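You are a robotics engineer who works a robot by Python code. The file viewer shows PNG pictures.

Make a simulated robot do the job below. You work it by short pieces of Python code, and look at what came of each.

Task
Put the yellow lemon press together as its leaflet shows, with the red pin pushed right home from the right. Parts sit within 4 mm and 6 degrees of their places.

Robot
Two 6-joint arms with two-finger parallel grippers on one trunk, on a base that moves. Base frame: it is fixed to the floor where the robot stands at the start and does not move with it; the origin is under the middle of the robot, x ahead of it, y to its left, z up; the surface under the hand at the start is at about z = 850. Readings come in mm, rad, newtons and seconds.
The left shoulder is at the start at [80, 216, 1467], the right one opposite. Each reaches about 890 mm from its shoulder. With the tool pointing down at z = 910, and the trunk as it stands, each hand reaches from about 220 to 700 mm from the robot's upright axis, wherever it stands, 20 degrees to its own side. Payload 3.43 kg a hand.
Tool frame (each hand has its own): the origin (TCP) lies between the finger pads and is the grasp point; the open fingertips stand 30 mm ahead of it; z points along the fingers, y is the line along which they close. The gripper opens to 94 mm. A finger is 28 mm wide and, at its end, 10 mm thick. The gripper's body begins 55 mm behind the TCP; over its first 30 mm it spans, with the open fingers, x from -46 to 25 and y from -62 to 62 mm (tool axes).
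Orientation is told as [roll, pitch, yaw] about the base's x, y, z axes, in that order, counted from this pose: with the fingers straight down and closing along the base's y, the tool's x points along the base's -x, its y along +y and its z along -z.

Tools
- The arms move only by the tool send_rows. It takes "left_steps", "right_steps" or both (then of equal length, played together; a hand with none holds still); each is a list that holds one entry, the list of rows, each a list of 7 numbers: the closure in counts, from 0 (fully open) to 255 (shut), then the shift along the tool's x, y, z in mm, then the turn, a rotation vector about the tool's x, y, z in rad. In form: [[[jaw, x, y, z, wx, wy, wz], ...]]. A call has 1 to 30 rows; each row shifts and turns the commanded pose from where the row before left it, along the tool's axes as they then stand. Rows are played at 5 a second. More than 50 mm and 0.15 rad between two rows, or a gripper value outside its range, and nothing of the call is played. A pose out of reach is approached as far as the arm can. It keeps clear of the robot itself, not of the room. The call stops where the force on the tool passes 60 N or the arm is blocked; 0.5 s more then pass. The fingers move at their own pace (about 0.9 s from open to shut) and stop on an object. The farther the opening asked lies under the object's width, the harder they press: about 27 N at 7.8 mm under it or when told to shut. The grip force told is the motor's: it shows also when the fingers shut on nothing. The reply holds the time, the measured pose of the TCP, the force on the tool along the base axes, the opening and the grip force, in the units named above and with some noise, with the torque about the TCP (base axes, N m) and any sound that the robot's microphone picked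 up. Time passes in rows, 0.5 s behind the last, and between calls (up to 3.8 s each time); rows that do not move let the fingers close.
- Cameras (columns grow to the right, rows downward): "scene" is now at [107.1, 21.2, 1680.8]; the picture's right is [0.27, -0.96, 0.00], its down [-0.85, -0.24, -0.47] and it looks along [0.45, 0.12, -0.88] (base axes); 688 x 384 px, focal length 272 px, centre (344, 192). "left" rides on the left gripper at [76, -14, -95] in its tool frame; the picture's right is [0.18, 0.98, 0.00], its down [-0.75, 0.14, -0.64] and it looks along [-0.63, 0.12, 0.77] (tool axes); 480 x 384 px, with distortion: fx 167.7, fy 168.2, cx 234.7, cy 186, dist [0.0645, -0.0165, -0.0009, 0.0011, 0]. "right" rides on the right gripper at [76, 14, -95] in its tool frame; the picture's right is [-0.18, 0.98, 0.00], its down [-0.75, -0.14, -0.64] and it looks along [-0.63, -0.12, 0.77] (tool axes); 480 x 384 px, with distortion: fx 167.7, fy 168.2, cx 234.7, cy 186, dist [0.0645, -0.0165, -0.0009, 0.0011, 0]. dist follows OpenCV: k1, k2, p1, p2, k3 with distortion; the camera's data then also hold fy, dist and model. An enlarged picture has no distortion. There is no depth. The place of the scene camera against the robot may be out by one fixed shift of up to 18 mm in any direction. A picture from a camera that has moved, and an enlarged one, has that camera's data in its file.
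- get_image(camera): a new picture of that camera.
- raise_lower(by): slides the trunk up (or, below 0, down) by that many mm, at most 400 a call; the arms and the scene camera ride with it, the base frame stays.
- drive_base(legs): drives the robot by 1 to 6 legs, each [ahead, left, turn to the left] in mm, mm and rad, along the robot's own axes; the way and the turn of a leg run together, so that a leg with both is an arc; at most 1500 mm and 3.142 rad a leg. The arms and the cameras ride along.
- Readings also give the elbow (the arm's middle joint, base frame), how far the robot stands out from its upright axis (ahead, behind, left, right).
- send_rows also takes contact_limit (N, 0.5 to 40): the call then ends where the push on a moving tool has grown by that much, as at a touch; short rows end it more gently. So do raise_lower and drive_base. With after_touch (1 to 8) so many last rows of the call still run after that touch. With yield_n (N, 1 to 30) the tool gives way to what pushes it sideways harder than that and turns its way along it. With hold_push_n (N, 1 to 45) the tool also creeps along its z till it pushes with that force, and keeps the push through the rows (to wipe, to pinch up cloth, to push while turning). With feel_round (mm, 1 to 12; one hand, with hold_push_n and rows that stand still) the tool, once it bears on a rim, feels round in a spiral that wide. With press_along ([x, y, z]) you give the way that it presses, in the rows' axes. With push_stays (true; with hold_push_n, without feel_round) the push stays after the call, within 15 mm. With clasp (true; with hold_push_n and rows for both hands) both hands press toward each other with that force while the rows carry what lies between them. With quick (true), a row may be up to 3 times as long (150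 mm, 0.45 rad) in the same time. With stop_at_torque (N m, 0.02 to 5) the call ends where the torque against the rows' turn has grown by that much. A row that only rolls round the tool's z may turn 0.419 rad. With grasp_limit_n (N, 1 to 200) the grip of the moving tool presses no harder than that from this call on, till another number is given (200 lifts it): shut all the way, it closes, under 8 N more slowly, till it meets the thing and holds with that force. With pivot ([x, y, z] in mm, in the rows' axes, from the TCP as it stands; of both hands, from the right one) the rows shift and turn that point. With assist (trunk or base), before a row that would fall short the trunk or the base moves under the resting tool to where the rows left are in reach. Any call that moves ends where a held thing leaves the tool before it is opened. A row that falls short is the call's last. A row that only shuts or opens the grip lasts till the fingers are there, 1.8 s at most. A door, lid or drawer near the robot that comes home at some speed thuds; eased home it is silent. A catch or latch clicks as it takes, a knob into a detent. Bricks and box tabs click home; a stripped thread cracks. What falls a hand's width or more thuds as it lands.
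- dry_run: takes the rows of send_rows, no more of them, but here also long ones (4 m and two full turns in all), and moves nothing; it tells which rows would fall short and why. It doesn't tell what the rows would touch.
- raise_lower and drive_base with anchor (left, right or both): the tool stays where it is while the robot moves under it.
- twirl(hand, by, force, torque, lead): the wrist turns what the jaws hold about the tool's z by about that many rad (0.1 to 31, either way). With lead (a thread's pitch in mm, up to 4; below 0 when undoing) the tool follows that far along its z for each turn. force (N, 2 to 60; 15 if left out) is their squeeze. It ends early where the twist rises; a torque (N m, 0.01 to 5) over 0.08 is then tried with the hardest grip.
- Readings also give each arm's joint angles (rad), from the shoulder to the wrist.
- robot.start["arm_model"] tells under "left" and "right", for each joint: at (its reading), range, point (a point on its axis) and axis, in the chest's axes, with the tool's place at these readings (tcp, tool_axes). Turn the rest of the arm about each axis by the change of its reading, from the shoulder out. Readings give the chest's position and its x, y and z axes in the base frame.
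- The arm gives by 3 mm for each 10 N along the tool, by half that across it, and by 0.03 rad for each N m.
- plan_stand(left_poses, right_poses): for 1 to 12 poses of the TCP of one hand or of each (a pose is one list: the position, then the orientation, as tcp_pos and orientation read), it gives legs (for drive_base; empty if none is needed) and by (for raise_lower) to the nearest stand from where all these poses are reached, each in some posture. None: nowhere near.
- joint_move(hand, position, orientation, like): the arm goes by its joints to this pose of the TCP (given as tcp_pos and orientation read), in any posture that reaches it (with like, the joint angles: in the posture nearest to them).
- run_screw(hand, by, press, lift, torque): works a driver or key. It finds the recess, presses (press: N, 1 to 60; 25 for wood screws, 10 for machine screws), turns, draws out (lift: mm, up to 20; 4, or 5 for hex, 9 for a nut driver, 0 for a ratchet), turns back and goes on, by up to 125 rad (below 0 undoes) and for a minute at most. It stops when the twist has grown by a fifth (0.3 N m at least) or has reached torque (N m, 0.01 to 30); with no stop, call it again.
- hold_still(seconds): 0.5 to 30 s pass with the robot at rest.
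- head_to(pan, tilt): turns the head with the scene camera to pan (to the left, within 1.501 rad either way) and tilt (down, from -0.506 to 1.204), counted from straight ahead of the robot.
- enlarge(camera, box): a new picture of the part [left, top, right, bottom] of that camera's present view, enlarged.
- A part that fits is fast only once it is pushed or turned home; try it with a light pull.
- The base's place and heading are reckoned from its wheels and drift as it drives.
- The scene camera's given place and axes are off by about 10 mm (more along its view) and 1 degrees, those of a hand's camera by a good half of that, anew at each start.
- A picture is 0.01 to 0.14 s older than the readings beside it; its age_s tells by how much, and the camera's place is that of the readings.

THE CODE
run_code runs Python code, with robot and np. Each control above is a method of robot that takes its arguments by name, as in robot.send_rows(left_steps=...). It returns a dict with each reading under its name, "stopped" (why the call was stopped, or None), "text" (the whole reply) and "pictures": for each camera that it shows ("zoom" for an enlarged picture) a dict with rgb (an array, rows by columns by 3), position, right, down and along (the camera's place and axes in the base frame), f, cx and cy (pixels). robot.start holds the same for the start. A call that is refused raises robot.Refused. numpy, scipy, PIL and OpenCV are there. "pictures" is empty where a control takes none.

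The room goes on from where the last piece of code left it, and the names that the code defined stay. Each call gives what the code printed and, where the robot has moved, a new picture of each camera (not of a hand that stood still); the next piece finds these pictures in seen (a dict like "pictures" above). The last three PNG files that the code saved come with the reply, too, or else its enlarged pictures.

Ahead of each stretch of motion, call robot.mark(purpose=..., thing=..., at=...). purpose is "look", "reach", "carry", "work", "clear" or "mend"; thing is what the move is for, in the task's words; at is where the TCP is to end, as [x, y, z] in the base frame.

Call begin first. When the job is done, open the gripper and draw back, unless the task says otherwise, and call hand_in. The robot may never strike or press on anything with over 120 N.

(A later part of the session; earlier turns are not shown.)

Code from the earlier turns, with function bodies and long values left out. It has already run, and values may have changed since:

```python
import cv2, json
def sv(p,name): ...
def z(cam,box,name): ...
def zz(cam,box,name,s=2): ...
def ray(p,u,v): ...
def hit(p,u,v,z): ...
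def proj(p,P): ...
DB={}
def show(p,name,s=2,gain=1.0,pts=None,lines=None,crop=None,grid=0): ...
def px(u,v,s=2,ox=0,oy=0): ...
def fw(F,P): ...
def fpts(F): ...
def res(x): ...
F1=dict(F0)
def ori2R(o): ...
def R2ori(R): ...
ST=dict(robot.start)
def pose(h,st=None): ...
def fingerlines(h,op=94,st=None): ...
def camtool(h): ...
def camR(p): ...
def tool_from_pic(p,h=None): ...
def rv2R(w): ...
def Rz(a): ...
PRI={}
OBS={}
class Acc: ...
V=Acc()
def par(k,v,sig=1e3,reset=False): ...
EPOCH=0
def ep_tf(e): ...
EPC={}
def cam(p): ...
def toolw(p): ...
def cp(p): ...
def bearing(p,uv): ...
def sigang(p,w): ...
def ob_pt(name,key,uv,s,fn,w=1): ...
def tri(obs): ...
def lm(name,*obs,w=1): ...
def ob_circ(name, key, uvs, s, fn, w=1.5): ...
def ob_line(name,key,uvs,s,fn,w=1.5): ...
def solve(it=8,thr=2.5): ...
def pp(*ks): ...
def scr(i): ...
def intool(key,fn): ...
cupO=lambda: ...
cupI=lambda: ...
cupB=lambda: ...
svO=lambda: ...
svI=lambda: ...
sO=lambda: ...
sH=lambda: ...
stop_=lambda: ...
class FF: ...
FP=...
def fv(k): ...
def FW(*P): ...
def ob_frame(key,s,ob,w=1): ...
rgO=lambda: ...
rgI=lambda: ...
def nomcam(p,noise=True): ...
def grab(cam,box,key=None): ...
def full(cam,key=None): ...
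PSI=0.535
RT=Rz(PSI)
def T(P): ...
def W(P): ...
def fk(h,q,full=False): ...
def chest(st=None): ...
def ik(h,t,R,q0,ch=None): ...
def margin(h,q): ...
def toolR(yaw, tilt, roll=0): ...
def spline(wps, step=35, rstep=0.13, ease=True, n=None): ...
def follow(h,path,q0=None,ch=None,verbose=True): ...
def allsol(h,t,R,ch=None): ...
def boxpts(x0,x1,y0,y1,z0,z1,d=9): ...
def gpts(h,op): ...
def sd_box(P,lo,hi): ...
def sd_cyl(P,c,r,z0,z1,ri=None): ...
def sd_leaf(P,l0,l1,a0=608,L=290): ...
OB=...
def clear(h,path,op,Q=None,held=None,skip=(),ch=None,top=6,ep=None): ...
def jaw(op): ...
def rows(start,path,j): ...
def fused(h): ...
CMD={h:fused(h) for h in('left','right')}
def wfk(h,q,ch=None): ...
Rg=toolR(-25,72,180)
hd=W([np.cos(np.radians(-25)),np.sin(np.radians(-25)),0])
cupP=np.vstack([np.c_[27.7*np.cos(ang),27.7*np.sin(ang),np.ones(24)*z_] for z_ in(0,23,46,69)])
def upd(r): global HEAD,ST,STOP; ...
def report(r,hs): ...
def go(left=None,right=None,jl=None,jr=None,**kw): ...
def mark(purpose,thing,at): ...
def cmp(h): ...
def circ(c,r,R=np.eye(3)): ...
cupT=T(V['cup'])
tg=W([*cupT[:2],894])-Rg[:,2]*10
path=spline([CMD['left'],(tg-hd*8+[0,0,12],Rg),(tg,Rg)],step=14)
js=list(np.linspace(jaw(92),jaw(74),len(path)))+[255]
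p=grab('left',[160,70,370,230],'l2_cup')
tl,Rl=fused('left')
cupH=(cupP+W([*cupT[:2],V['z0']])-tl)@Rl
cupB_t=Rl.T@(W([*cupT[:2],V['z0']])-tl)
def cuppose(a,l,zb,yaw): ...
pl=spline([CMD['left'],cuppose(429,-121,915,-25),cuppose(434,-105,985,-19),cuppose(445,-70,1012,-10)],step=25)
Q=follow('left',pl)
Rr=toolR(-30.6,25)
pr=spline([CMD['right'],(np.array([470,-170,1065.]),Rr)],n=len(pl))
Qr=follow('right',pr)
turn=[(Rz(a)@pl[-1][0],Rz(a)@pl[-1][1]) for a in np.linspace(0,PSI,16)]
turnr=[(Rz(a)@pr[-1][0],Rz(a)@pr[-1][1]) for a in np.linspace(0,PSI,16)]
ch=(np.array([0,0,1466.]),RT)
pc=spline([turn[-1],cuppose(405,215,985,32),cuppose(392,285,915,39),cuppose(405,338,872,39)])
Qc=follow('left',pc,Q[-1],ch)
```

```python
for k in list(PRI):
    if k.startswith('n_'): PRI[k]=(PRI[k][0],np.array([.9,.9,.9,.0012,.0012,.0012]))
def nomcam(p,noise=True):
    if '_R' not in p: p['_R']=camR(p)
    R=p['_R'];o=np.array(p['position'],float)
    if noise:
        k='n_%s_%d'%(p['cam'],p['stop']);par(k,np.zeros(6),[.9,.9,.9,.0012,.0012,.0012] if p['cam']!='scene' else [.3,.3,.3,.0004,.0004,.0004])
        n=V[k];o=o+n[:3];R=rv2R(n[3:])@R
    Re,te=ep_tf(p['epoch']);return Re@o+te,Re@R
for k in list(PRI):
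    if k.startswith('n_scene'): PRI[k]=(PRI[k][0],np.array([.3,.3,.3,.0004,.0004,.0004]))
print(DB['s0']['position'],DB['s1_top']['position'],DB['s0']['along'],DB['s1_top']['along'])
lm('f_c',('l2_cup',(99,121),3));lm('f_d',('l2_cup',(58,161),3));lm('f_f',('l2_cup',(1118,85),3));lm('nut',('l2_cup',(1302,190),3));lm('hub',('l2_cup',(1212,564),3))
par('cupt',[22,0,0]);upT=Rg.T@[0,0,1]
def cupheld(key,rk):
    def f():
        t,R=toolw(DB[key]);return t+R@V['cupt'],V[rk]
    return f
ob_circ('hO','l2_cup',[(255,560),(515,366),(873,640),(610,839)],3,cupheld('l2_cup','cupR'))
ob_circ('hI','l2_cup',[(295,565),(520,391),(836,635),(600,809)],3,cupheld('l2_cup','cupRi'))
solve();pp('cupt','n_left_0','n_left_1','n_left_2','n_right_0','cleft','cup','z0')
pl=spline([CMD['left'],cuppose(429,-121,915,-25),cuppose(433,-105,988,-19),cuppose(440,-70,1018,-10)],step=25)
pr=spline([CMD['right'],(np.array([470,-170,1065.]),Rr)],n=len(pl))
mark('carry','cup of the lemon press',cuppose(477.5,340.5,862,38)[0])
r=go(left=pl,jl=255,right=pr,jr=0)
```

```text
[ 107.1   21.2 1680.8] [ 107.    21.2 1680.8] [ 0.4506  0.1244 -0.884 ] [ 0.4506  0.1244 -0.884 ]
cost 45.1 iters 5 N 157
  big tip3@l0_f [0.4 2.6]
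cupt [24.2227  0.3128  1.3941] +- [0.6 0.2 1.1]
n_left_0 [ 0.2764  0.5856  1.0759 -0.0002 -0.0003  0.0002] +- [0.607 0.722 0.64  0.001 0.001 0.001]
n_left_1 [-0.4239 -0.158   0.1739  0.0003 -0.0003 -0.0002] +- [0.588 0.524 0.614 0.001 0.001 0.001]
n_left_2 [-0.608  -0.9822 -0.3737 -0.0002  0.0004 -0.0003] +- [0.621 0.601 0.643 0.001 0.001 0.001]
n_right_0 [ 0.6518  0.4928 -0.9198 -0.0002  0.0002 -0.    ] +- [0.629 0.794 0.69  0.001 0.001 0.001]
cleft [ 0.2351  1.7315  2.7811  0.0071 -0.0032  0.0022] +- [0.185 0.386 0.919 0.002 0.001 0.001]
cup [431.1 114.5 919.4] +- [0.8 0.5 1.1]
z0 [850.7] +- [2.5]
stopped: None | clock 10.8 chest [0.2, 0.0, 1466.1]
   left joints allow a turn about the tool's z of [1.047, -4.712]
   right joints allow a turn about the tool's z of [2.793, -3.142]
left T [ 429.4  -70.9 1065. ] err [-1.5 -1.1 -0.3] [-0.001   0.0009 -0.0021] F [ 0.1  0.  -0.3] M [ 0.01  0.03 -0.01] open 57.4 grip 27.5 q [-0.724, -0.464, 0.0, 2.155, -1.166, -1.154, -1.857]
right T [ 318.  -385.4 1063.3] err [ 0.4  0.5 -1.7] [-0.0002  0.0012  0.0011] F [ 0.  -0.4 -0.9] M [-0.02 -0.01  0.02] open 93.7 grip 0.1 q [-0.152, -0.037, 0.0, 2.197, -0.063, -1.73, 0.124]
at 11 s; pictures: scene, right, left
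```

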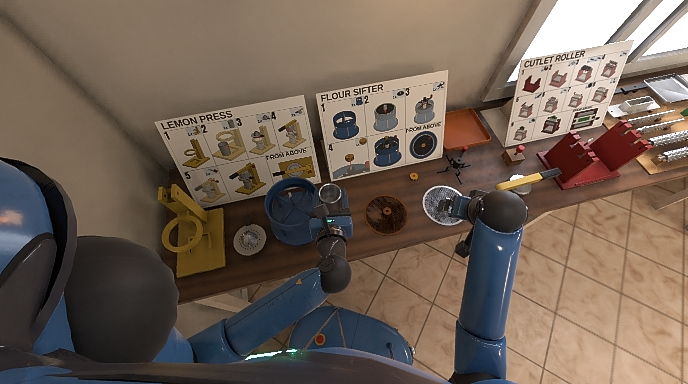

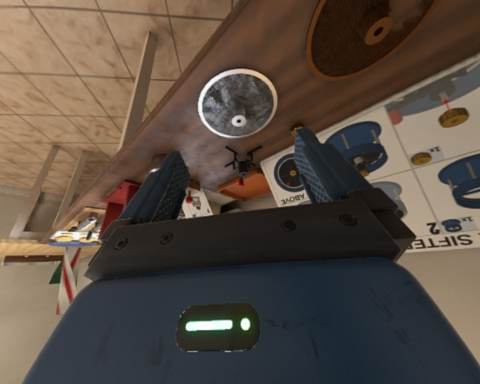

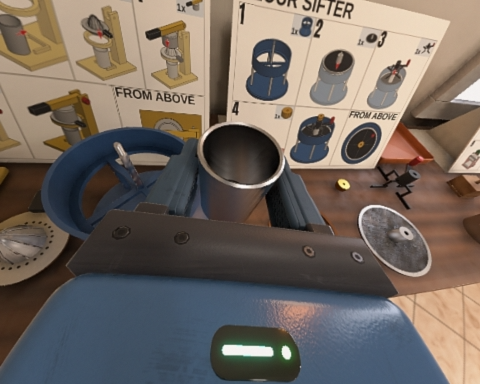

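```python
LEAF={1:(-67,337),2:(-516,-106),3:(-1180,-765)}
for i in LEAF: par('pl%d'%i,[608 if i<3 else 597,0,0.5236],[20,.05,.05])
def plane(i):
    a,y,t=V['pl%d'%i];c=W([a,np.mean(LEAF[i]),850]);R=RT@Rz(y)@rv2R([0,t,0]);return c,R   # normal R[:,0]
REF=[]
def refpts(ref,idx=slice(None)):
    o,R=cam(DB[ref['key']]);c,Rp=plane(ref['leaf']);D=ref['B'][idx]@R.T;n=Rp[:,0];return o+D*(((c-o)@n)/(D@n))[:,None]
def gray(p):
    if '_g' not in p: p['_g']=cv2.cvtColor(p['rgb'],cv2.COLOR_RGB2GRAY).astype(np.float32)
    return p['_g']
def addref(key,leaf,excl=None):
    p=DB[key];g=cv2.GaussianBlur(gray(p),(0,0),1.5);C=cv2.goodFeaturesToTrack(g,60,.05,35,blockSize=9)[:,0]
    C=C[(C[:,0]>28)&(C[:,0]<660)&(C[:,1]>28)&(C[:,1]<356)]
    ref=dict(key=key,leaf=leaf,B=np.array([bearing(p,c) for c in C]));P=T(refpts(ref))
    m=(P[:,1]>LEAF[leaf][0]+18)&(P[:,1]<LEAF[leaf][1]-18)&(P[:,2]>868)&(P[:,2]<1085)
    if excl is not None: m&=~excl(P)
    ref['B']=ref['B'][m];REF.append(ref);return m.sum()
def patch(p,q,P,Rp,half,res):
    g=np.arange(-half,half+1)*res;U,Vv=np.meshgrid(g,g);X=P+U[...,None]*Rp[:,1]+Vv[...,None]*Rp[:,2]
    if ((X.reshape(-1,3)-q['position'])@q['along']).min()<20: return None
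    uv=proj(q,X.reshape(-1,3)).reshape(*U.shape,2).astype(np.float32);h,w=gray(p).shape
    if uv.min()<0 or uv[...,0].max()>w-1 or uv[...,1].max()>h-1: return None
    return cv2.GaussianBlur(cv2.remap(gray(p),uv[...,0],uv[...,1],cv2.INTER_LINEAR),(0,0),1.5)
def match(key,search=6,thr=.9,w=1.5):
    p=DB[key];gray(p);q=cp(p);tot=0;res=.4;hs=int(search/res);offs=[]
    for ri,ref in enumerate(REF):
        pr_=DB[ref['key']];gray(pr_);qr=cp(pr_);c,Rp=plane(ref['leaf']);idx=[];Bs=[];of=[]
        for i,P in enumerate(refpts(ref)):
            b=patch(p,q,P,Rp,28+hs,res)
            if b is None: continue
            a=patch(pr_,qr,P,Rp,28,res)
            if a is None: continue
            M=cv2.matchTemplate(b,a,cv2.TM_CCOEFF_NORMED);y,x=np.unravel_index(M.argmax(),M.shape)
            if M[y,x]<thr or min(x,y)<1 or max(x,y)>=2*hs: continue
            gx=(M[y,x+1]-M[y,x-1])/2;gy=(M[y+1,x]-M[y-1,x])/2;Hh=np.array([[M[y,x+1]+M[y,x-1]-2*M[y,x],(M[y+1,x+1]+M[y-1,x-1]-M[y+1,x-1]-M[y-1,x+1])/4],[0,M[y+1,x]+M[y-1,x]-2*M[y,x]]]);Hh[1,0]=Hh[0,1]
            if np.linalg.eigvalsh(Hh).max()>-.002: continue
            d=(np.array([x,y])-hs-np.linalg.solve(Hh,[gx,gy]))*res
            X=P+d[0]*Rp[:,1]+d[1]*Rp[:,2];idx.append(i);Bs.append(bearing(p,proj(q,X)[0]));of.append(d)
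        if len(idx)<2: OBS.pop('leaf%d@%s'%(ri,key),None);continue
        of=np.array(of);m=np.linalg.norm(of-np.median(of,0),axis=1)<max(1.5,search/5);idx=np.array(idx)[m];Bs=np.array(Bs)[m];offs+=list(of[m])
        if not len(idx): continue
        tot+=len(idx);e1=np.cross(Bs,[0,1,0]);e1/=np.linalg.norm(e1,axis=1)[:,None];e2=np.cross(Bs,e1)
        def f(ref=ref,idx=idx,e1=e1,e2=e2,sg=sigang(p,w)):
            o,R=cam(p);d=(refpts(ref,idx)-o)@R;d/=np.linalg.norm(d,axis=1)[:,None];return np.r_[(d*e1).sum(1),(d*e2).sum(1)]/sg
        OBS['leaf%d@%s'%(ri,key)]=f
    print(key,'matched',tot,np.median(offs,0).round(1) if tot else '')
ex=lambda P:(P[:,1]<125)&(P[:,2]<915)
for k,b,lf,e in(('ra',[155,108,269,172],1,ex),('rb',[205,92,319,156],1,ex),('rc',[185,146,299,210],1,ex),('rd',[318,72,432,136],2,None),('re',[330,118,444,182],2,None),('rf',[512,42,626,106],3,None),('rg',[502,84,616,148],3,None)):
    grab('scene',b,k);print(k,addref(k,lf,e))
grab('left',[0,0,220,170],'l3_a');grab('left',[225,0,450,175],'l3_b');grab('right',[270,60,480,250],'r3_a');full('right','r3');full('left','l3')
for k in('l0_leaf','r0_leaf','l1_leaf','l3_a','l3_b','r3_a'): match(k)
for k in('l1','l2'): match(k,thr=.85,w=2.5)
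solve();pp('cleft','cright','cscene','sshift','pl1','pl2','z0','Fox','Foy','Fyaw','Fgi','cupR')
p=grab('right',[190,0,420,190],'r3_b'); show(cp(p),'a.png',s=3,gain=1.4,lines=[circ(*svO())],pts=[V[k] for k in('hub','nut')])
p=grab('scene',[390,150,504,230],'s3_b'); show(cp(p),'b.png',s=2,gain=1.2,lines=[circ(*svO())],pts=[V[k] for k in('hub','nut')])
p=grab('left',[320,150,480,290],'l3_c'); show(cp(p),'c.png',s=3,gain=1.2,pts=[V[k] for k in('hub','nut')])
```

```text
ra 29
rb 30
rc 31
rd 26
re 24
rf 39
rg 39
l0_leaf matched 11 [0.4 0.5]
r0_leaf matched 5 [1.7 2.8]
l1_leaf matched 11 [-1.1  2.7]
l3_a matched 44 [0.5 0.9]
l3_b matched 44 [-0.6  1.7]
r3_a matched 17 [0.  1.7]
l1 matched 23 [-0.9  3. ]
l2 matched 7 [-1.1  3.2]
cost 51.7 iters 5 N 184
  big tip3@l0_f [0.5 2.7]
cleft [ 0.2065  1.8708  2.7038  0.0073 -0.0029  0.0023] +- [0.153 0.359 0.879 0.001 0.001 0.001]
cright [ 0.0844  4.9544  1.0004 -0.003  -0.0136 -0.0024] +- [0.195 0.368 0.878 0.002 0.002 0.001]
cscene [-2.1704 -6.6893  6.3684  0.0074 -0.019  -0.0193] +- [5.296 5.293 6.823 0.001 0.002 0.001]
sshift [7.8 5.  1.6] +- [5.6 5.3 6.4]
pl1 [608.028    0.004    0.5254] +- [2.366 0.005 0.006]
pl2 [605.1542   0.0049   0.5243] +- [1.83  0.003 0.004]
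z0 [850.2] +- [2.4]
Fox [237.2] +- [1.2]
Foy [538.7] +- [2.5]
Fyaw [0.5364] +- [0.005]
Fgi [27.7] +- [0.5]
cupR [27.9] +- [0.2]
at 11 s; pictures: a.png, b.png, c.png
```

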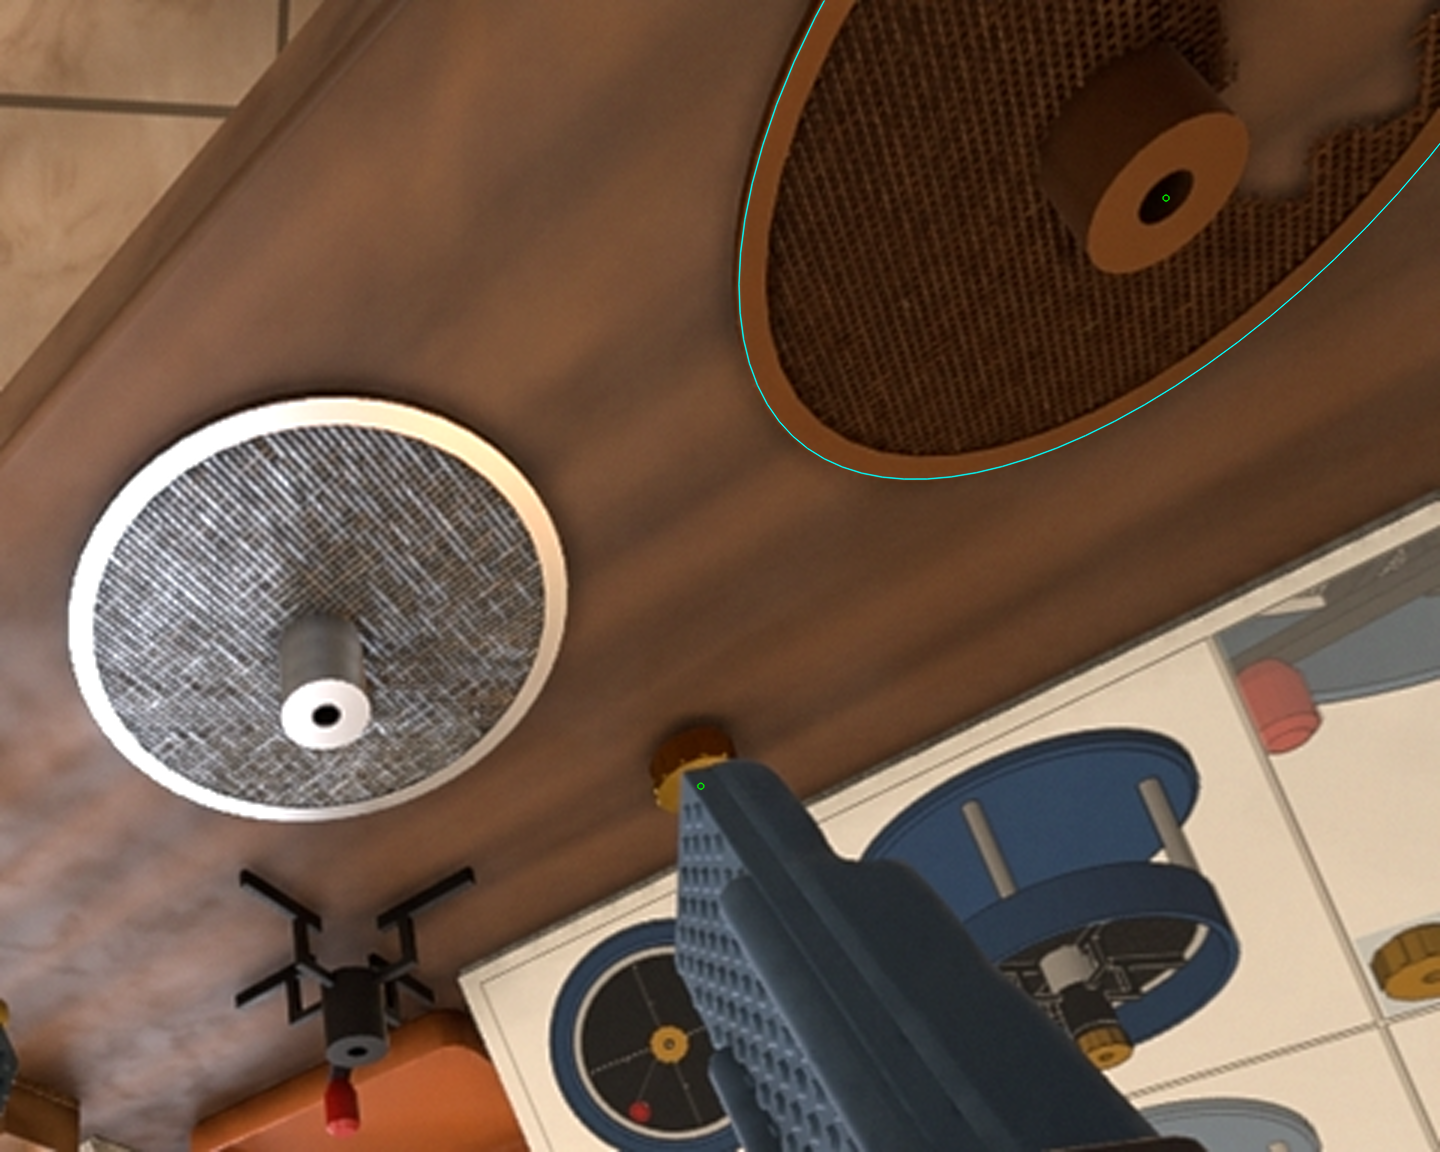

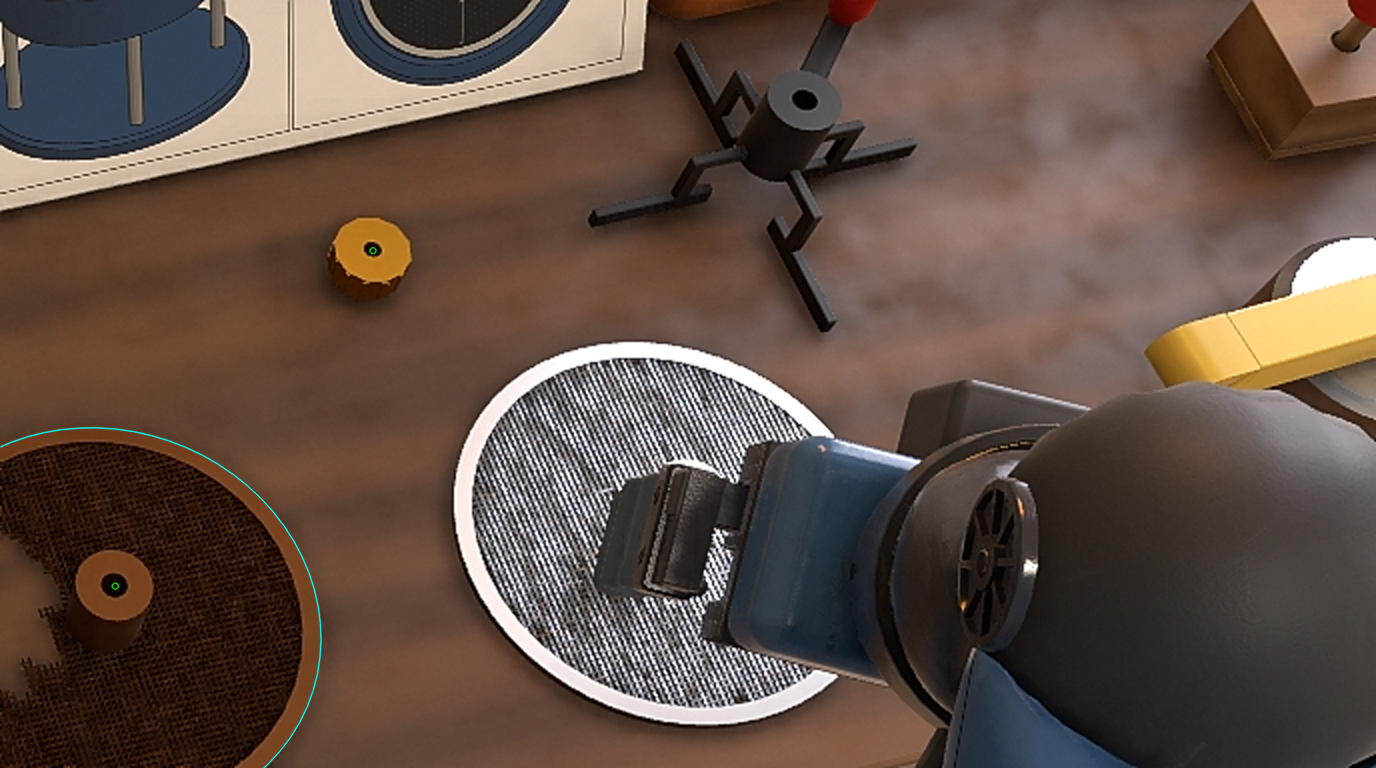

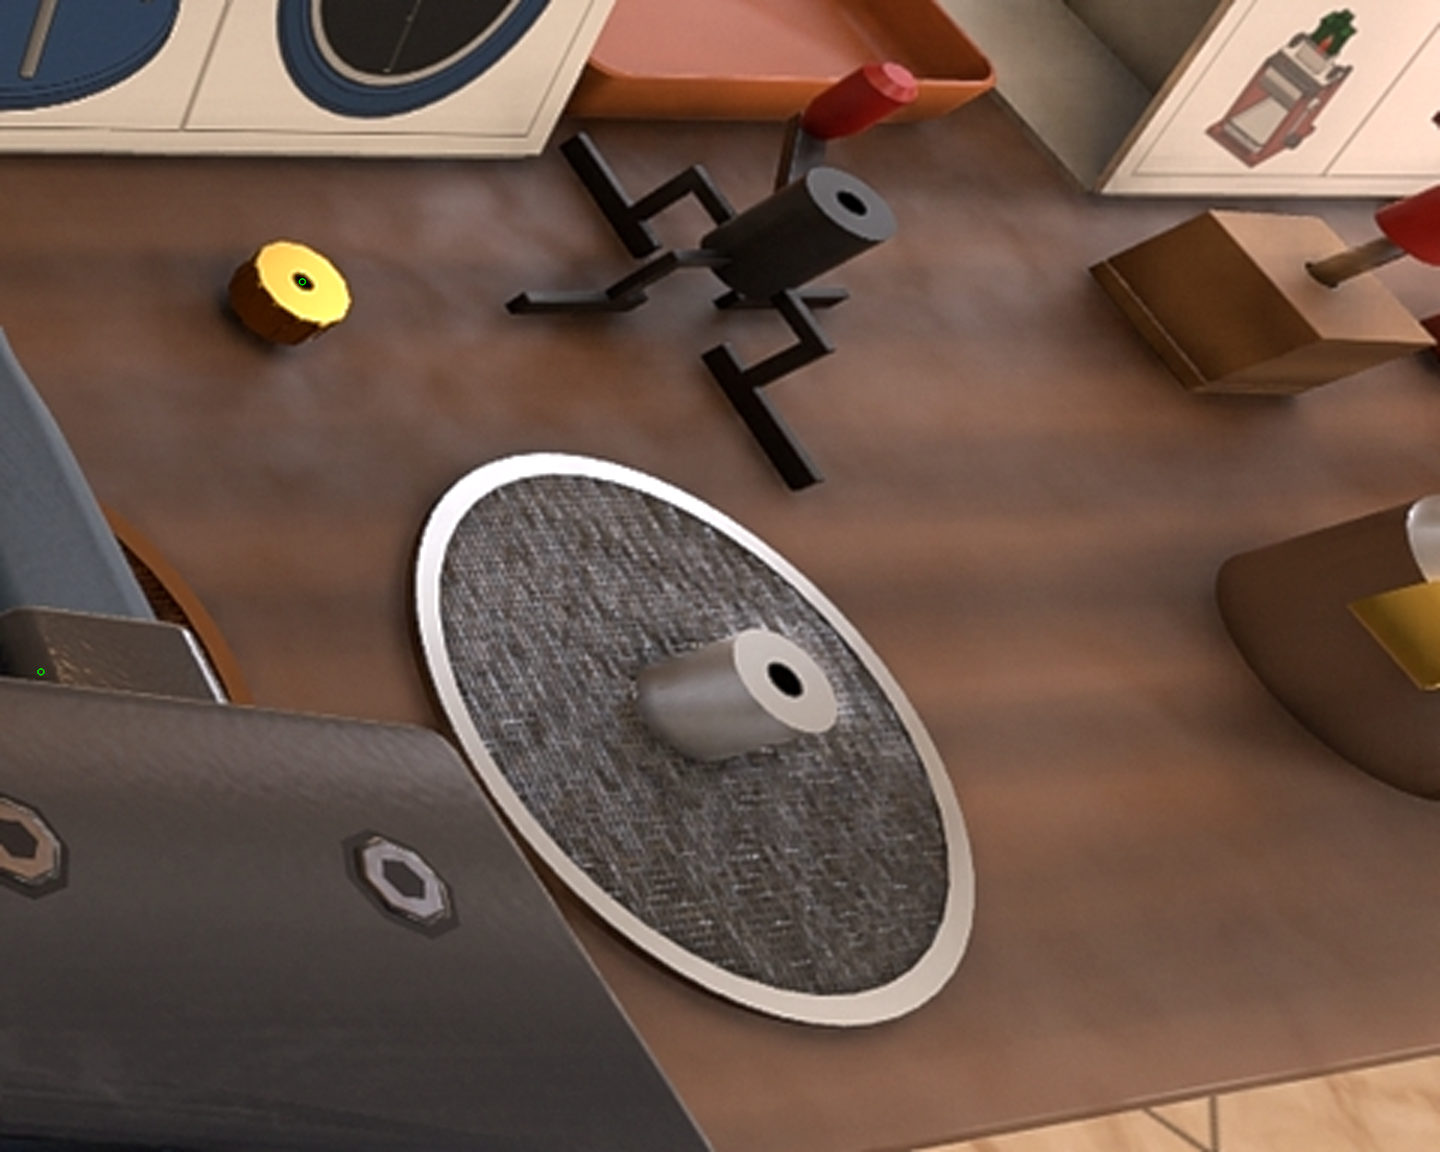

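```python
lm('hub',('r3_b',(1166,197),3));lm('nut',('l3_c',(303,281),3))
lm('hub2',('r3_b',(326,715),3),('l3_c',(785,680),3),('r0_f',(562,656),3))
lm('hub3',('r3_b',(357,1051),3),('l3_c',(852,203),3),('s3_b',(805,99),2))
lm('bFL',('l3_c',(1322,340),3),('s0_lev',(512,277),2),w=2);lm('bBL',('l3_c',(1210,210),3),('s0_lev',(434,142),2),w=2);lm('bFR',('l3_c',(1436,343),3),('s0_lev',(668,251),2),w=2)
solve();print([T(V[k]).round(1) for k in('bFL','bBL','bFR','hub3','hub2','hub')])
mark('carry','cup of the lemon press',cuppose(477.5,340.5,862,38)[0])
def drive(legs,**kw):
    global EPOCH
    e0=EPOCH;c0,C0=chest()
    r=robot.drive_base(legs=legs,**kw);upd(r);EPOCH+=1
    x,y,hh=ST['robot x, y, heading'];c=np.array([x,y,900.]);EPC[EPOCH]=c
    Re,te=ep_tf(e0);d=Re@c+te-c
    par('ep%d'%EPOCH,[d[0],d[1],np.arctan2(Re[1,0],Re[0,0]),0,0,0],[30,30,.05,.3,.0004,.0004])
    for h in('left','right'): CMD[h]=fused(h)
    report(r,['left','right']);print('base',T([x,y,0]).round(1),hh-PSI,ST['stands out']);return r
r=drive([[0,0,0.538]])
```

```text
cost 54.6 iters 2 N 199
  big tip3@l0_f [0.5 2.5]
[array([ 515.2, -734.4,  885.4]), array([ 564.7, -736.8,  886. ]), array([ 512.5, -783. ,  885.8]), array([ 551.6, -541.6,  906.8]), array([ 425.6, -451.9,  880. ]), array([ 440.8, -250.8,  879.5])]
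stopped: None | clock 12.8 chest [0.7, -0.3, 1466.1]
left T [ 405.4  158.2 1064. ] err [0. 0. 0.] [0. 0. 0.] F [-0.2 -0.2 -1.3] M [-0.02  0.01 -0.02] open 57.4 grip 27.1 q [-0.724, -0.464, 0.0, 2.155, -1.166, -1.154, -1.857]
right T [ 472.  -167.6 1062.8] err [0. 0. 0.] [0. 0. 0.] F [-0.2 -0.2  0.6] M [ 0.02 -0.02  0.01] open 93.7 grip 0.1 q [-0.152, -0.035, 0.0, 2.197, -0.063, -1.731, 0.124]
base [-2.   0.2  0. ] 0.0020000000000000018 [497.0, 392.0, 374.0, 367.0]
at 13 s; pictures: scene, right, left
```

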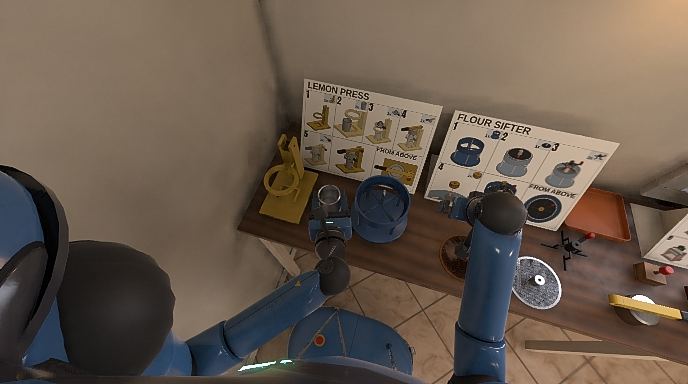

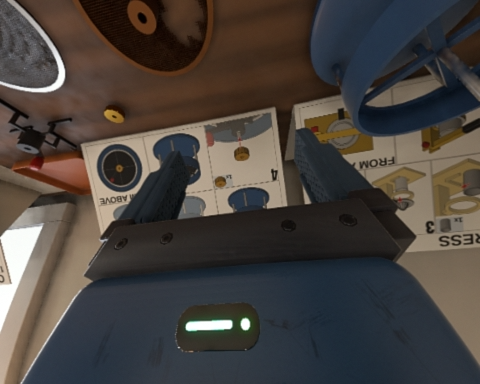

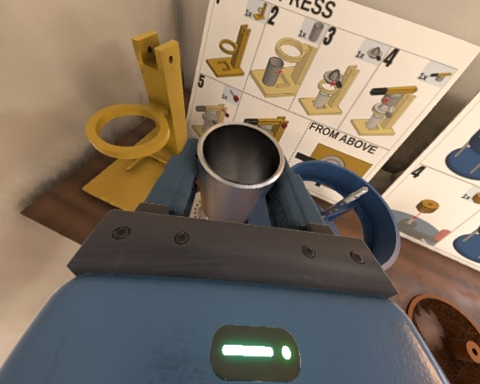

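```python
def framelines():
    L=[];f=lambda *n:np.array([FW(*FP[k]) for k in n])
    L+=[f('rFR','rFL','rBL','rBR','rFR','cFR','cBR','rBR'),f('lFR','lFL','lBL','lBR','lFR','flFLi','flFRi','rFL'),f('lFL','cFL','cFR'),f('gFRi','gFRo','gBR','gBL','gFLo','gFLi'),circ(*rgO()),circ(*rgI())]
    Rh=Rz(V['Fyaw'])@rv2R([np.pi/2,0,0])
    L+=[circ(FW(*FP['hRo']),4.3,Rh),circ(FW(*FP['hLi']),4.3,Rh)]
    return L
def boxaround(camn,P,hw):
    q=cp(full(camn));u,v=proj(q,P)[0];h,w=q['rgb'].shape[:2];hh=hw*h/w
    u=np.clip(u,hw,w-hw);v=np.clip(v,hh,h-hh);return [u-hw,v-hh,u+hw,v+hh]
cmp('left');cmp('right')
grab('scene',[300,90,440,175],'s4_a');grab('scene',[440,115,620,220],'s4_b');grab('left',[190,0,450,180],'l4_a');grab('right',[80,90,290,230],'r4_a');grab('right',[280,70,480,250],'r4_b');full('left','l4');full('right','r4')
for k in('s4_a','s4_b'): match(k,search=20)
solve();pp('ep1')
for k in('s4_a','s4_b','l4_a','r4_a','r4_b'): match(k)
solve();pp('ep1','cleft','cright','cscene','sshift','z0','Fox','Foy','Fyaw')
p=grab('left',[105,25,215,115],'l4_fork'); show(cp(p),'a.png',s=3,gain=1.5,pts=[FW(*FP[k]) for k in FP])
p=grab('left',[70,95,210,215],'l4_ring'); show(cp(p),'b.png',s=3,gain=1.5,pts=[FW(*FP[k]) for k in FP])
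p=grab('scene',[215,130,375,228],'s4_fr'); show(cp(p),'c.png',s=3,gain=1.7,pts=[FW(*FP[k]) for k in FP],crop=[0,0,480,384])
```

```text
left cam-tcp [0.3 0.6 1.2] tool [ 1.3 -0.1  0.2] [-0.0001  0.0026 -0.0012] fk-tcp [-0.   0.2  0.4] cmd-tcp [0.2 0.3 0.6]
right cam-tcp [-0.2 -1.3  0.5] tool [ 0.6 -1.  -0.9] [-0.0012 -0.0007  0.0006] fk-tcp [ 0.  -1.2  0.6] cmd-tcp [-0.1 -0.7  0.3]
s4_a matched 83 [ 3.2 -3.5]
s4_b matched 43 [ 1.4 -3.1]
cost 53.4 iters 5 N 211
  big tip3@l0_f [0.5 2.7]
ep1 [ 4.5909  0.4337 -0.0011 -0.0083  0.      0.    ] +- [0.741 0.983 0.001 0.282 0.    0.   ]
s4_a matched 90 [-0. -0.]
s4_b matched 43 [0. 0.]
l4_a matched 79 [-0.1  2.6]
r4_a matched 9 [-1.   2.5]
r4_b matched 34 [-3.9  1.6]
cost 59.2 iters 5 N 223
  big tip3@l0_f [0.5 2.9]
ep1 [ 3.3707 -0.1884 -0.0008 -0.017   0.      0.    ] +- [0.631 0.836 0.001 0.271 0.    0.   ]
cleft [ 0.2399  2.0182  2.3832  0.0072 -0.0033  0.0026] +- [0.146 0.346 0.859 0.001 0.001 0.001]
cright [ 0.0601  5.1326  0.6719 -0.0027 -0.0133 -0.0026] +- [0.168 0.354 0.856 0.002 0.001 0.001]
cscene [-2.211  -6.9816  5.8488  0.0079 -0.0194 -0.019 ] +- [5.282 5.285 6.767 0.001 0.001 0.001]
sshift [7.8 4.4 2.1] +- [5.6 5.3 6.4]
z0 [850.3] +- [2.4]
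Fox [237.4] +- [1.1]
Foy [539.4] +- [2.4]
Fyaw [0.5363] +- [0.005]
at 13 s; pictures: a.png, b.png, c.png
```

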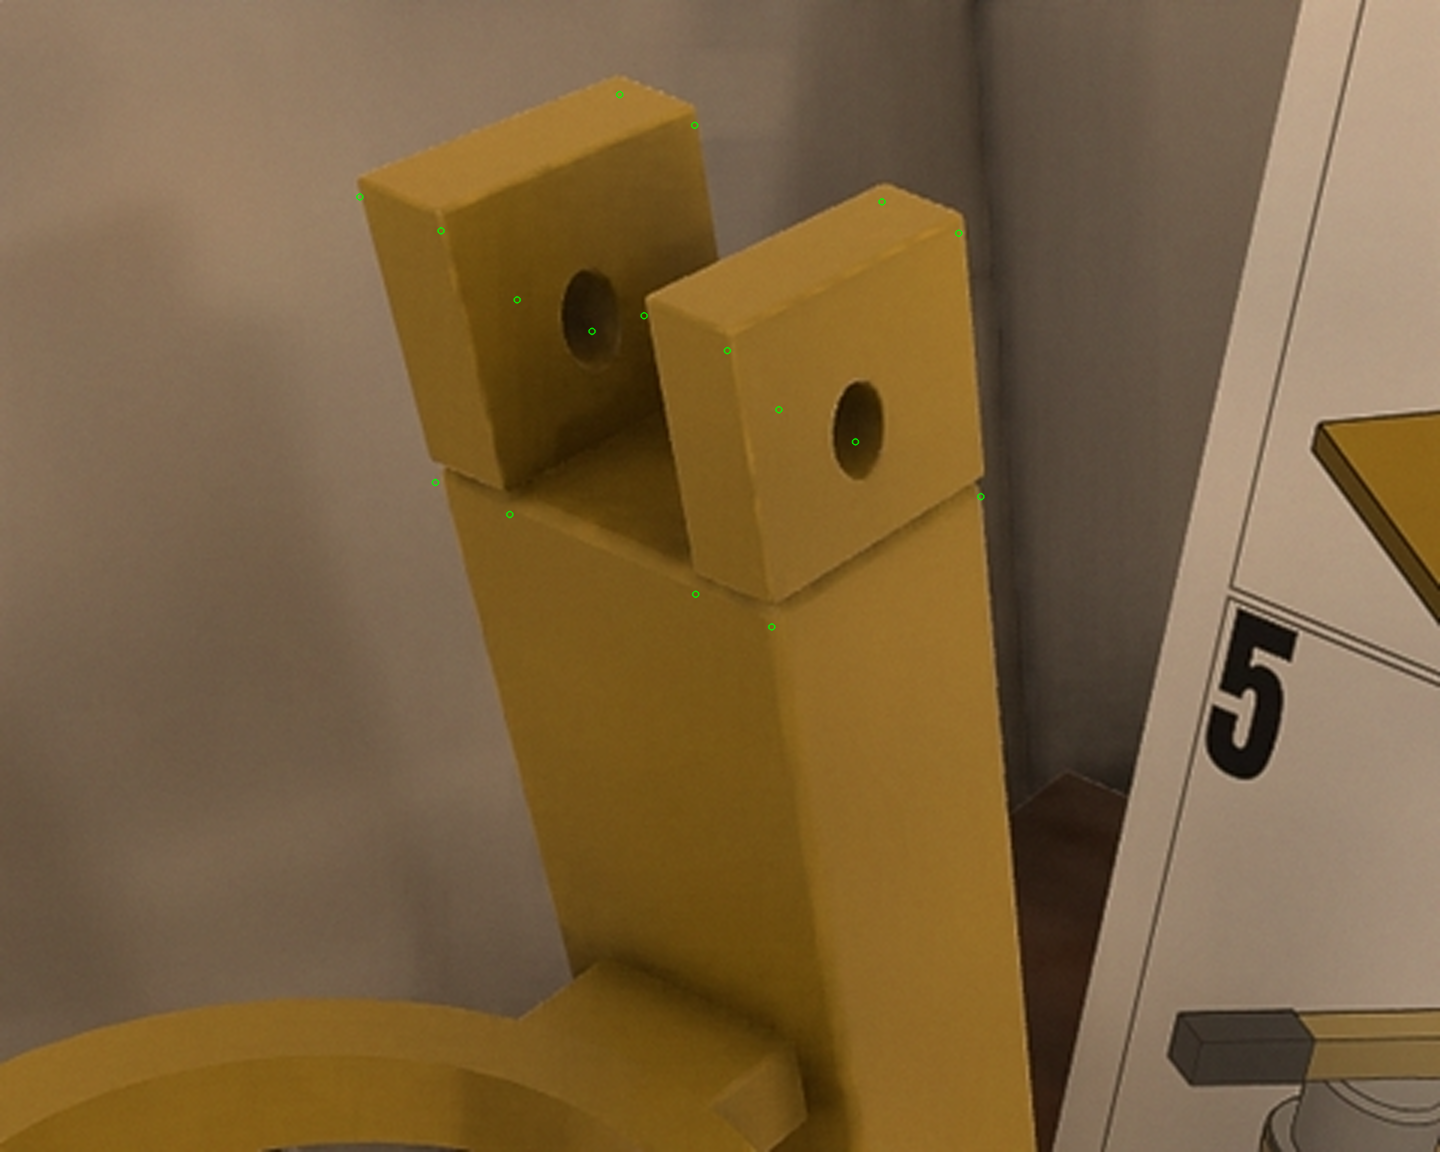

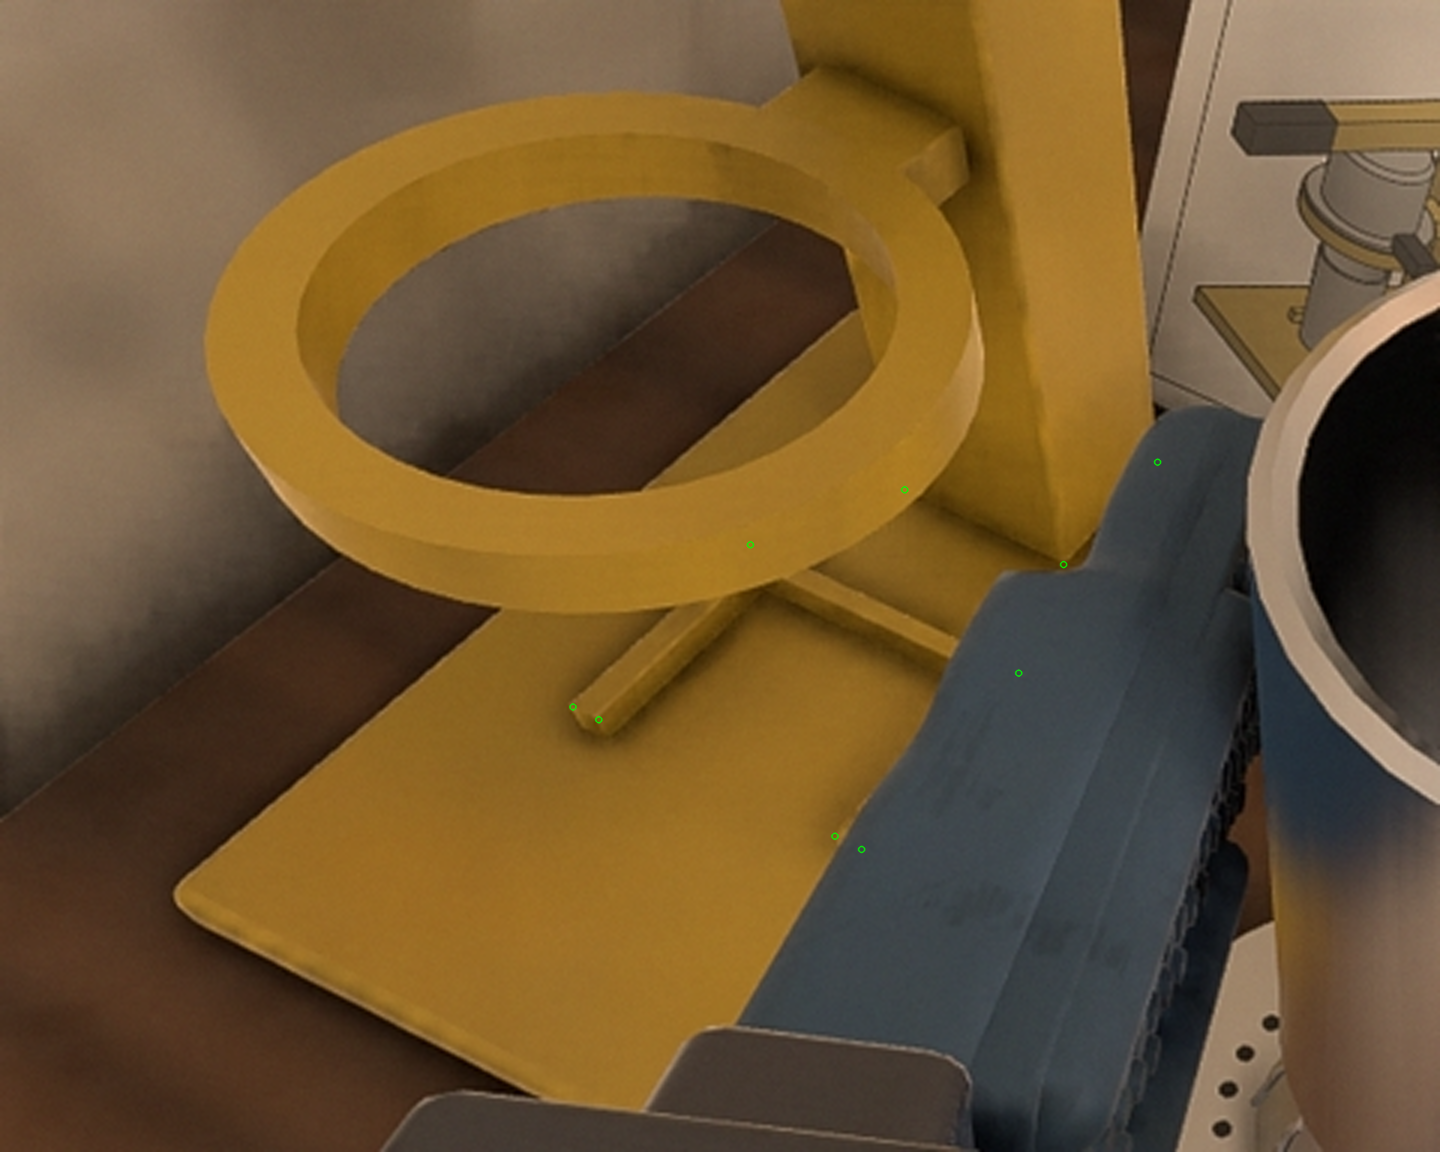

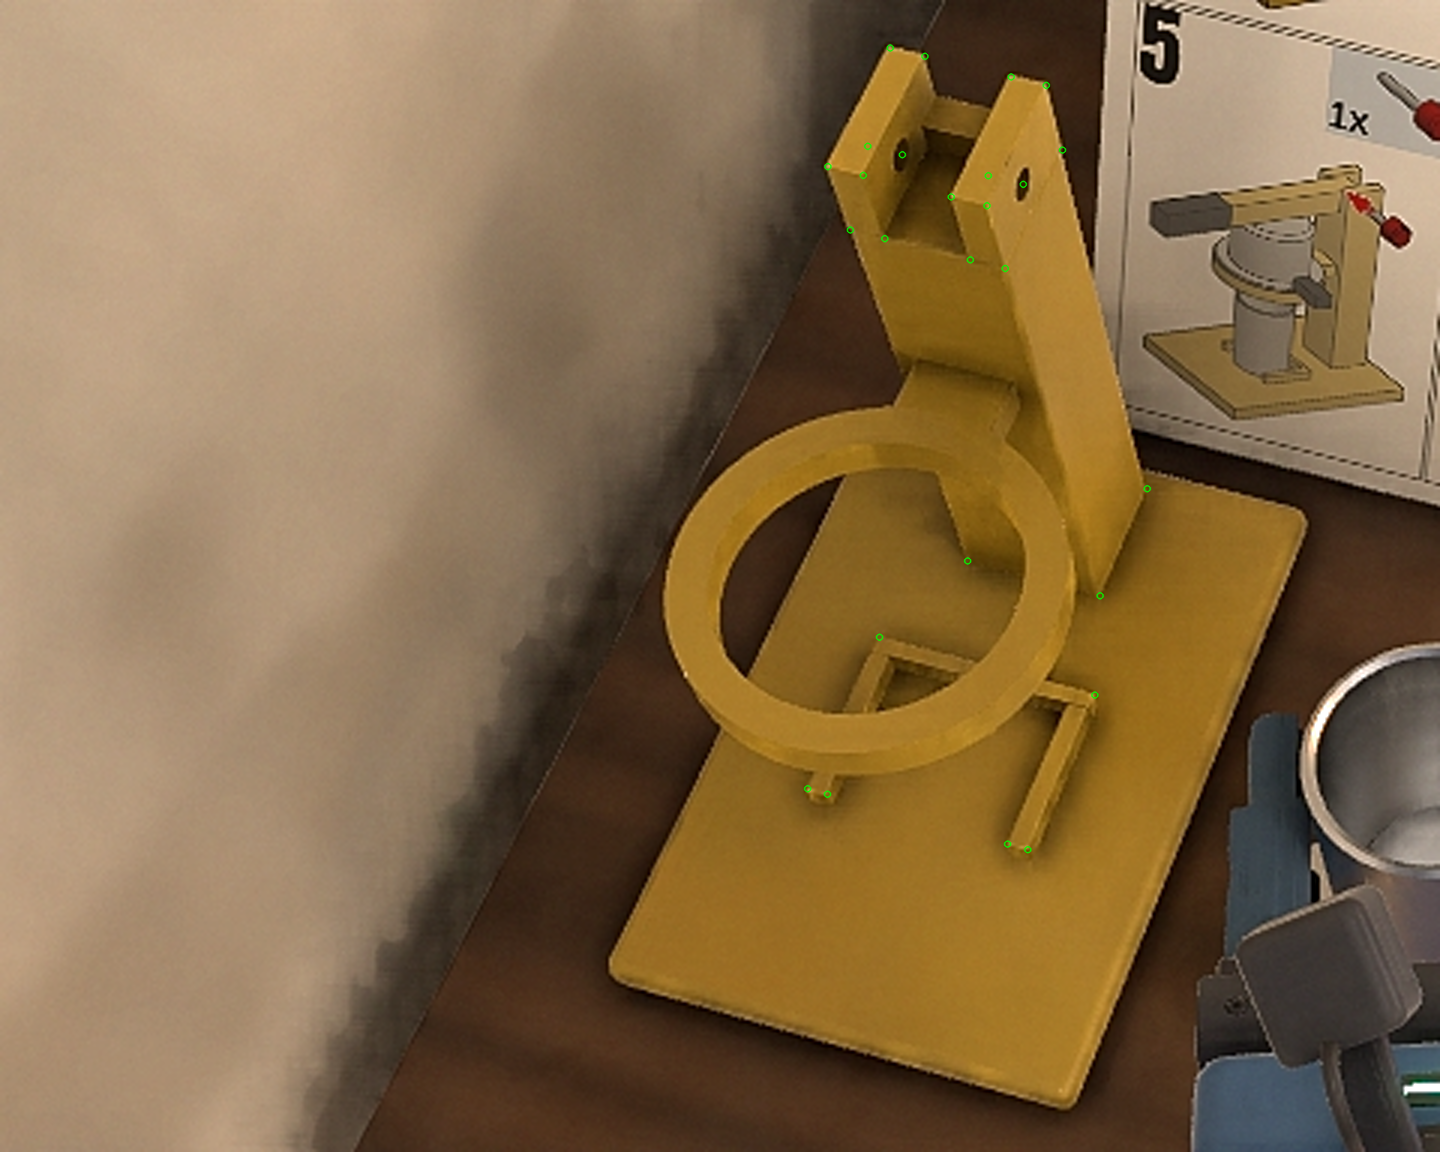

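```python
ob_frame('l4_fork',3,dict(lFL=(356,179),lFR=(441,211),lBL=(621,74),lBR=(696,106),rFL=(645,298),rFR=(730,335),rBL=(885,182),rBR=(964,215),hLi=(591,319),hRo=(858,430)))
ob_frame('l4_fork',3,dict(flFR=(774,605),flBR=(984,478),flFL=(433,463),flFLi=(507,493)),w=2)
ob_frame('l4_ring',3,dict(cFR=(1063,565),gFLo=(571,707),gFLi=(597,720)),w=2)
par('Fzrb',108);rgOb=lambda:(FW(0,0,'zrb'),V['FRo']);rgIb=lambda:(FW(0,0,'zrb'),V['FRi'])
ob_circ('rgO','l4_ring',[(205,350),(620,92),(560,555),(350,158),(950,225)],3,rgO)
ob_circ('rgI','l4_ring',[(297,335),(620,133),(580,495),(898,300)],3,rgI)
ob_circ('rgOb','l4_ring',[(580,613),(850,545)],3,rgOb);ob_circ('rgIb','l4_ring',[(650,197),(450,243)],3,rgIb)
ob_frame('s4_fr',3,dict(lFL=(827,165),lFR=(864,174),lBL=(890,47),lBR=(924,55),rFL=(951,197),rFR=(988,206),rBL=(1012,76),rBR=(1047,85),hLi=(901,154),hRo=(1023,184),gBR=(1095,694),gBL=(880,637),cFR=(1100,597)),w=1.5)
ob_circ('rgO','s4_fr',[(664,600),(890,407),(740,465)],3,rgO);ob_circ('rgI','s4_fr',[(850,714),(1026,570)],3,rgI)
solve();pp('z0',*['F'+k for k in F1 if k!='z0'],'Fzrb');print([T(FW(*k)).round(1) for k in((0,0,'hp'),(0,0,'hg'),(0,0,'zrb'),(0,0,'zr'),FP['hRo'])])
def toE(pose_):
    Re,te=ep_tf(EPOCH);return Re.T@(pose_[0]-te),Re.T@pose_[1]
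def toW(pose_):
    Re,te=ep_tf(EPOCH);return Re@pose_[0]+te,Re@pose_[1]
ringT=T(FW(0,0,'hp'));dl=ringT[1]-340;da=ringT[0]-477.5
OB.pop('cup',None)
OB.update(plate=lambda P:sd_box(P-[da,dl,0],[392,270,850],[592,410,862]),guide=lambda P:sd_box(P-[da,dl,0],[458,306,850],[511,374,868]),ring=lambda P:sd_cyl(P,ringT,52,958,972,40),col=lambda P:sd_box(P-[da,dl,0],[544,319,850],[584,362,1050]))
cupB_t=V['cupt']-upT*(V['cup'][2]-V['z0']);print(cupB_t)
pc=spline([toW(CMD['left']),cuppose(402,212,988,31),cuppose(385,280,918,38),cuppose(408,ringT[1],872,38)],step=30)
pc=[toE(p) for p in pc];Qc=follow('left',pc);clear('left',pc,56,Qc,cupH)
ps=[toE(cuppose(*ringT[:2],863,36))];follow('left',ps,Qc[-1]);clear('left',ps,80)
print(robot.dry_run(left_steps=[rows(CMD['left'],pc+ps,255)])['text'])
```

```text
cost 66.4 iters 4 N 224
  big tip3@l0_f [0.4 2.8]
z0 [851.6] +- [1.8]
Fox [237.2] +- [0.9]
Foy [537.7] +- [1.4]
Fyaw [0.5368] +- [0.004]
Fw [21.2] +- [0.2]
Fxf [67.1] +- [0.4]
Fxb [106.5] +- [0.5]
FH [200.3] +- [1.6]
Fwi [11.7] +- [0.2]
Fxh [84.9] +- [0.6]
Fzh [186.7] +- [1.6]
Fzf [174.9] +- [1.6]
Fzr [121.3] +- [1.7]
FRo [51.9] +- [0.3]
FRi [40.8] +- [0.3]
Fgi [27.6] +- [0.4]
Fgo [33.8] +- [0.3]
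Fxg [32.6] +- [0.5]
Fxgf [-19.6] +- [0.5]
Fhg [18.6] +- [1.8]
Fhp [13.] +- [1.6]
Fzrb [109.3] +- [1.7]
[array([478.2, 341.6, 864.6]), array([478.2, 341.6, 870.2]), array([478.2, 341.6, 961. ]), array([478.2, 341.6, 972.9]), array([ 563.1,  320.5, 1038.4])]
[-40.13184731   0.36631992  22.19456321]
n 10 err 0.0 margins [1.16 0.63 0.42 1.35 0.81 1.18] maxdq [0.15 0.03 0.   0.07 0.06 0.15 0.07] end [ 0.02 -0.44  0.    1.67 -1.51 -0.61 -1.41] min|j5| 0.61
[(('held', 'ring'), 7.7, 7), (('held', 'plate'), 7.7, 9), (('held', 'table'), 19.7, 9), (('fing', 'ring'), 21.5, 7), (('held', 'guide'), 23.9, 9), (('fing', 'guide'), 30.5, 9)]
n 1 err 0.0 margins [1.83 0.89 1.05 1.37 1.45 1.54] maxdq  end [ 0.04 -0.26  0.    1.51 -1.49 -0.56 -1.46] min|j5| 0.56
[(('body', 'ring'), 9.3, 0), (('body', 'strainer'), 17.2, 0), (('fing', 'guide'), 17.6, 0), (('fing', 'col'), 18.5, 0), (('body', 'plate'), 19.3, 0), (('fing', 'ring'), 22.8, 0)]
every row is in reach
at 13 s; pictures: scene
```

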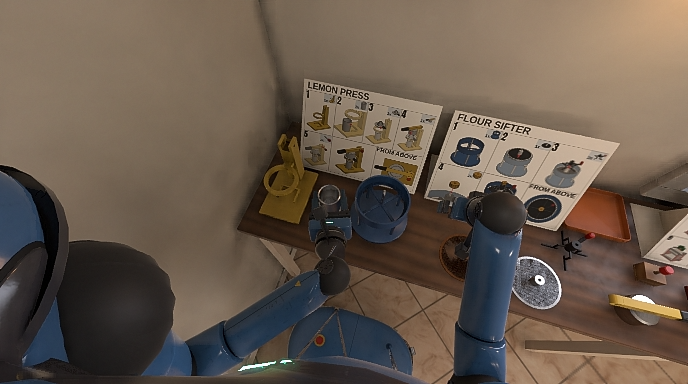

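```python
pc=spline([toW(CMD['left']),cuppose(398,208,985,31),cuppose(380,275,908,38),cuppose(398,332,877,38),cuppose(428,ringT[1],871,37)],step=27)
pc=[toE(p) for p in pc];Qc=follow('left',pc);clear('left',pc,56,Qc,cupH)
t=robot.dry_run(left_steps=[rows(CMD['left'],pc,255)])['text'];print(t)
if 'every row' in t:
    mark('carry','cup of the lemon press',ps[-1][0])
    r=go(left=pc,jl=255)
    cmp('left');full('left','l5');grab('left',[250,0,480,190],'l5_a');match('l5_a');solve()
    p=grab('left',[150,70,340,220],'l5_cup'); show(cp(p),'a.png',s=3,gain=1.6,lines=[circ(*cupheld('l5_cup','cupR')())],pts=[FW(*FP[k]) for k in FP])
    p=grab('scene',[235,165,349,229],'s5_cup'); show(cp(p),'b.png',s=2,gain=1.8,lines=[circ(*cupheld('l5_cup','cupR')())],pts=[FW(*FP[k]) for k in FP])
```

```text
n 12 err 0.0 margins [1.15 0.63 0.42 1.36 0.78 1.18] maxdq [0.15 0.04 0.   0.06 0.05 0.15 0.07] end [ 0.03 -0.4   0.    1.64 -1.5  -0.58 -1.44] min|j5| 0.58
[(('held', 'guide'), 3.9, 11), (('held', 'plate'), 6.7, 11), (('held', 'ring'), 15.0, 8), (('held', 'table'), 18.7, 11), (('fing', 'ring'), 23.1, 11), (('fing', 'guide'), 25.4, 11)]
every row is in reach
stopped: None | clock 15.7 chest [0.2, 0.2, 1466.1]
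   left joints allow a turn about the tool's z of [1.571, -4.363]
left T [416.6 340.2 915.2] err [-1.2  1.4 -0.9] [-0.0027  0.0011  0.0014] F [ 0.1 -0.2 -0.1] M [-0.01  0.02 -0.01] open 57.4 grip 27.3 q [0.038, -0.4, 0.0, 1.635, -1.499, -0.574, -1.442]
left cam-tcp [-0.7 -1.4  0.5] tool [ 0.  -0.1 -1.7] [ 0.0001  0.0002 -0.002 ] fk-tcp [-1.1 -1.3 -0.6] cmd-tcp [ 1.4 -1.3  1.2]
l5_a matched 6 [-0.7  1.6]
cost 68.7 iters 2 N 230
  big tip3@l0_f [0.4 2.7]
at 16 s; pictures: scene, left, a.png, b.png
```

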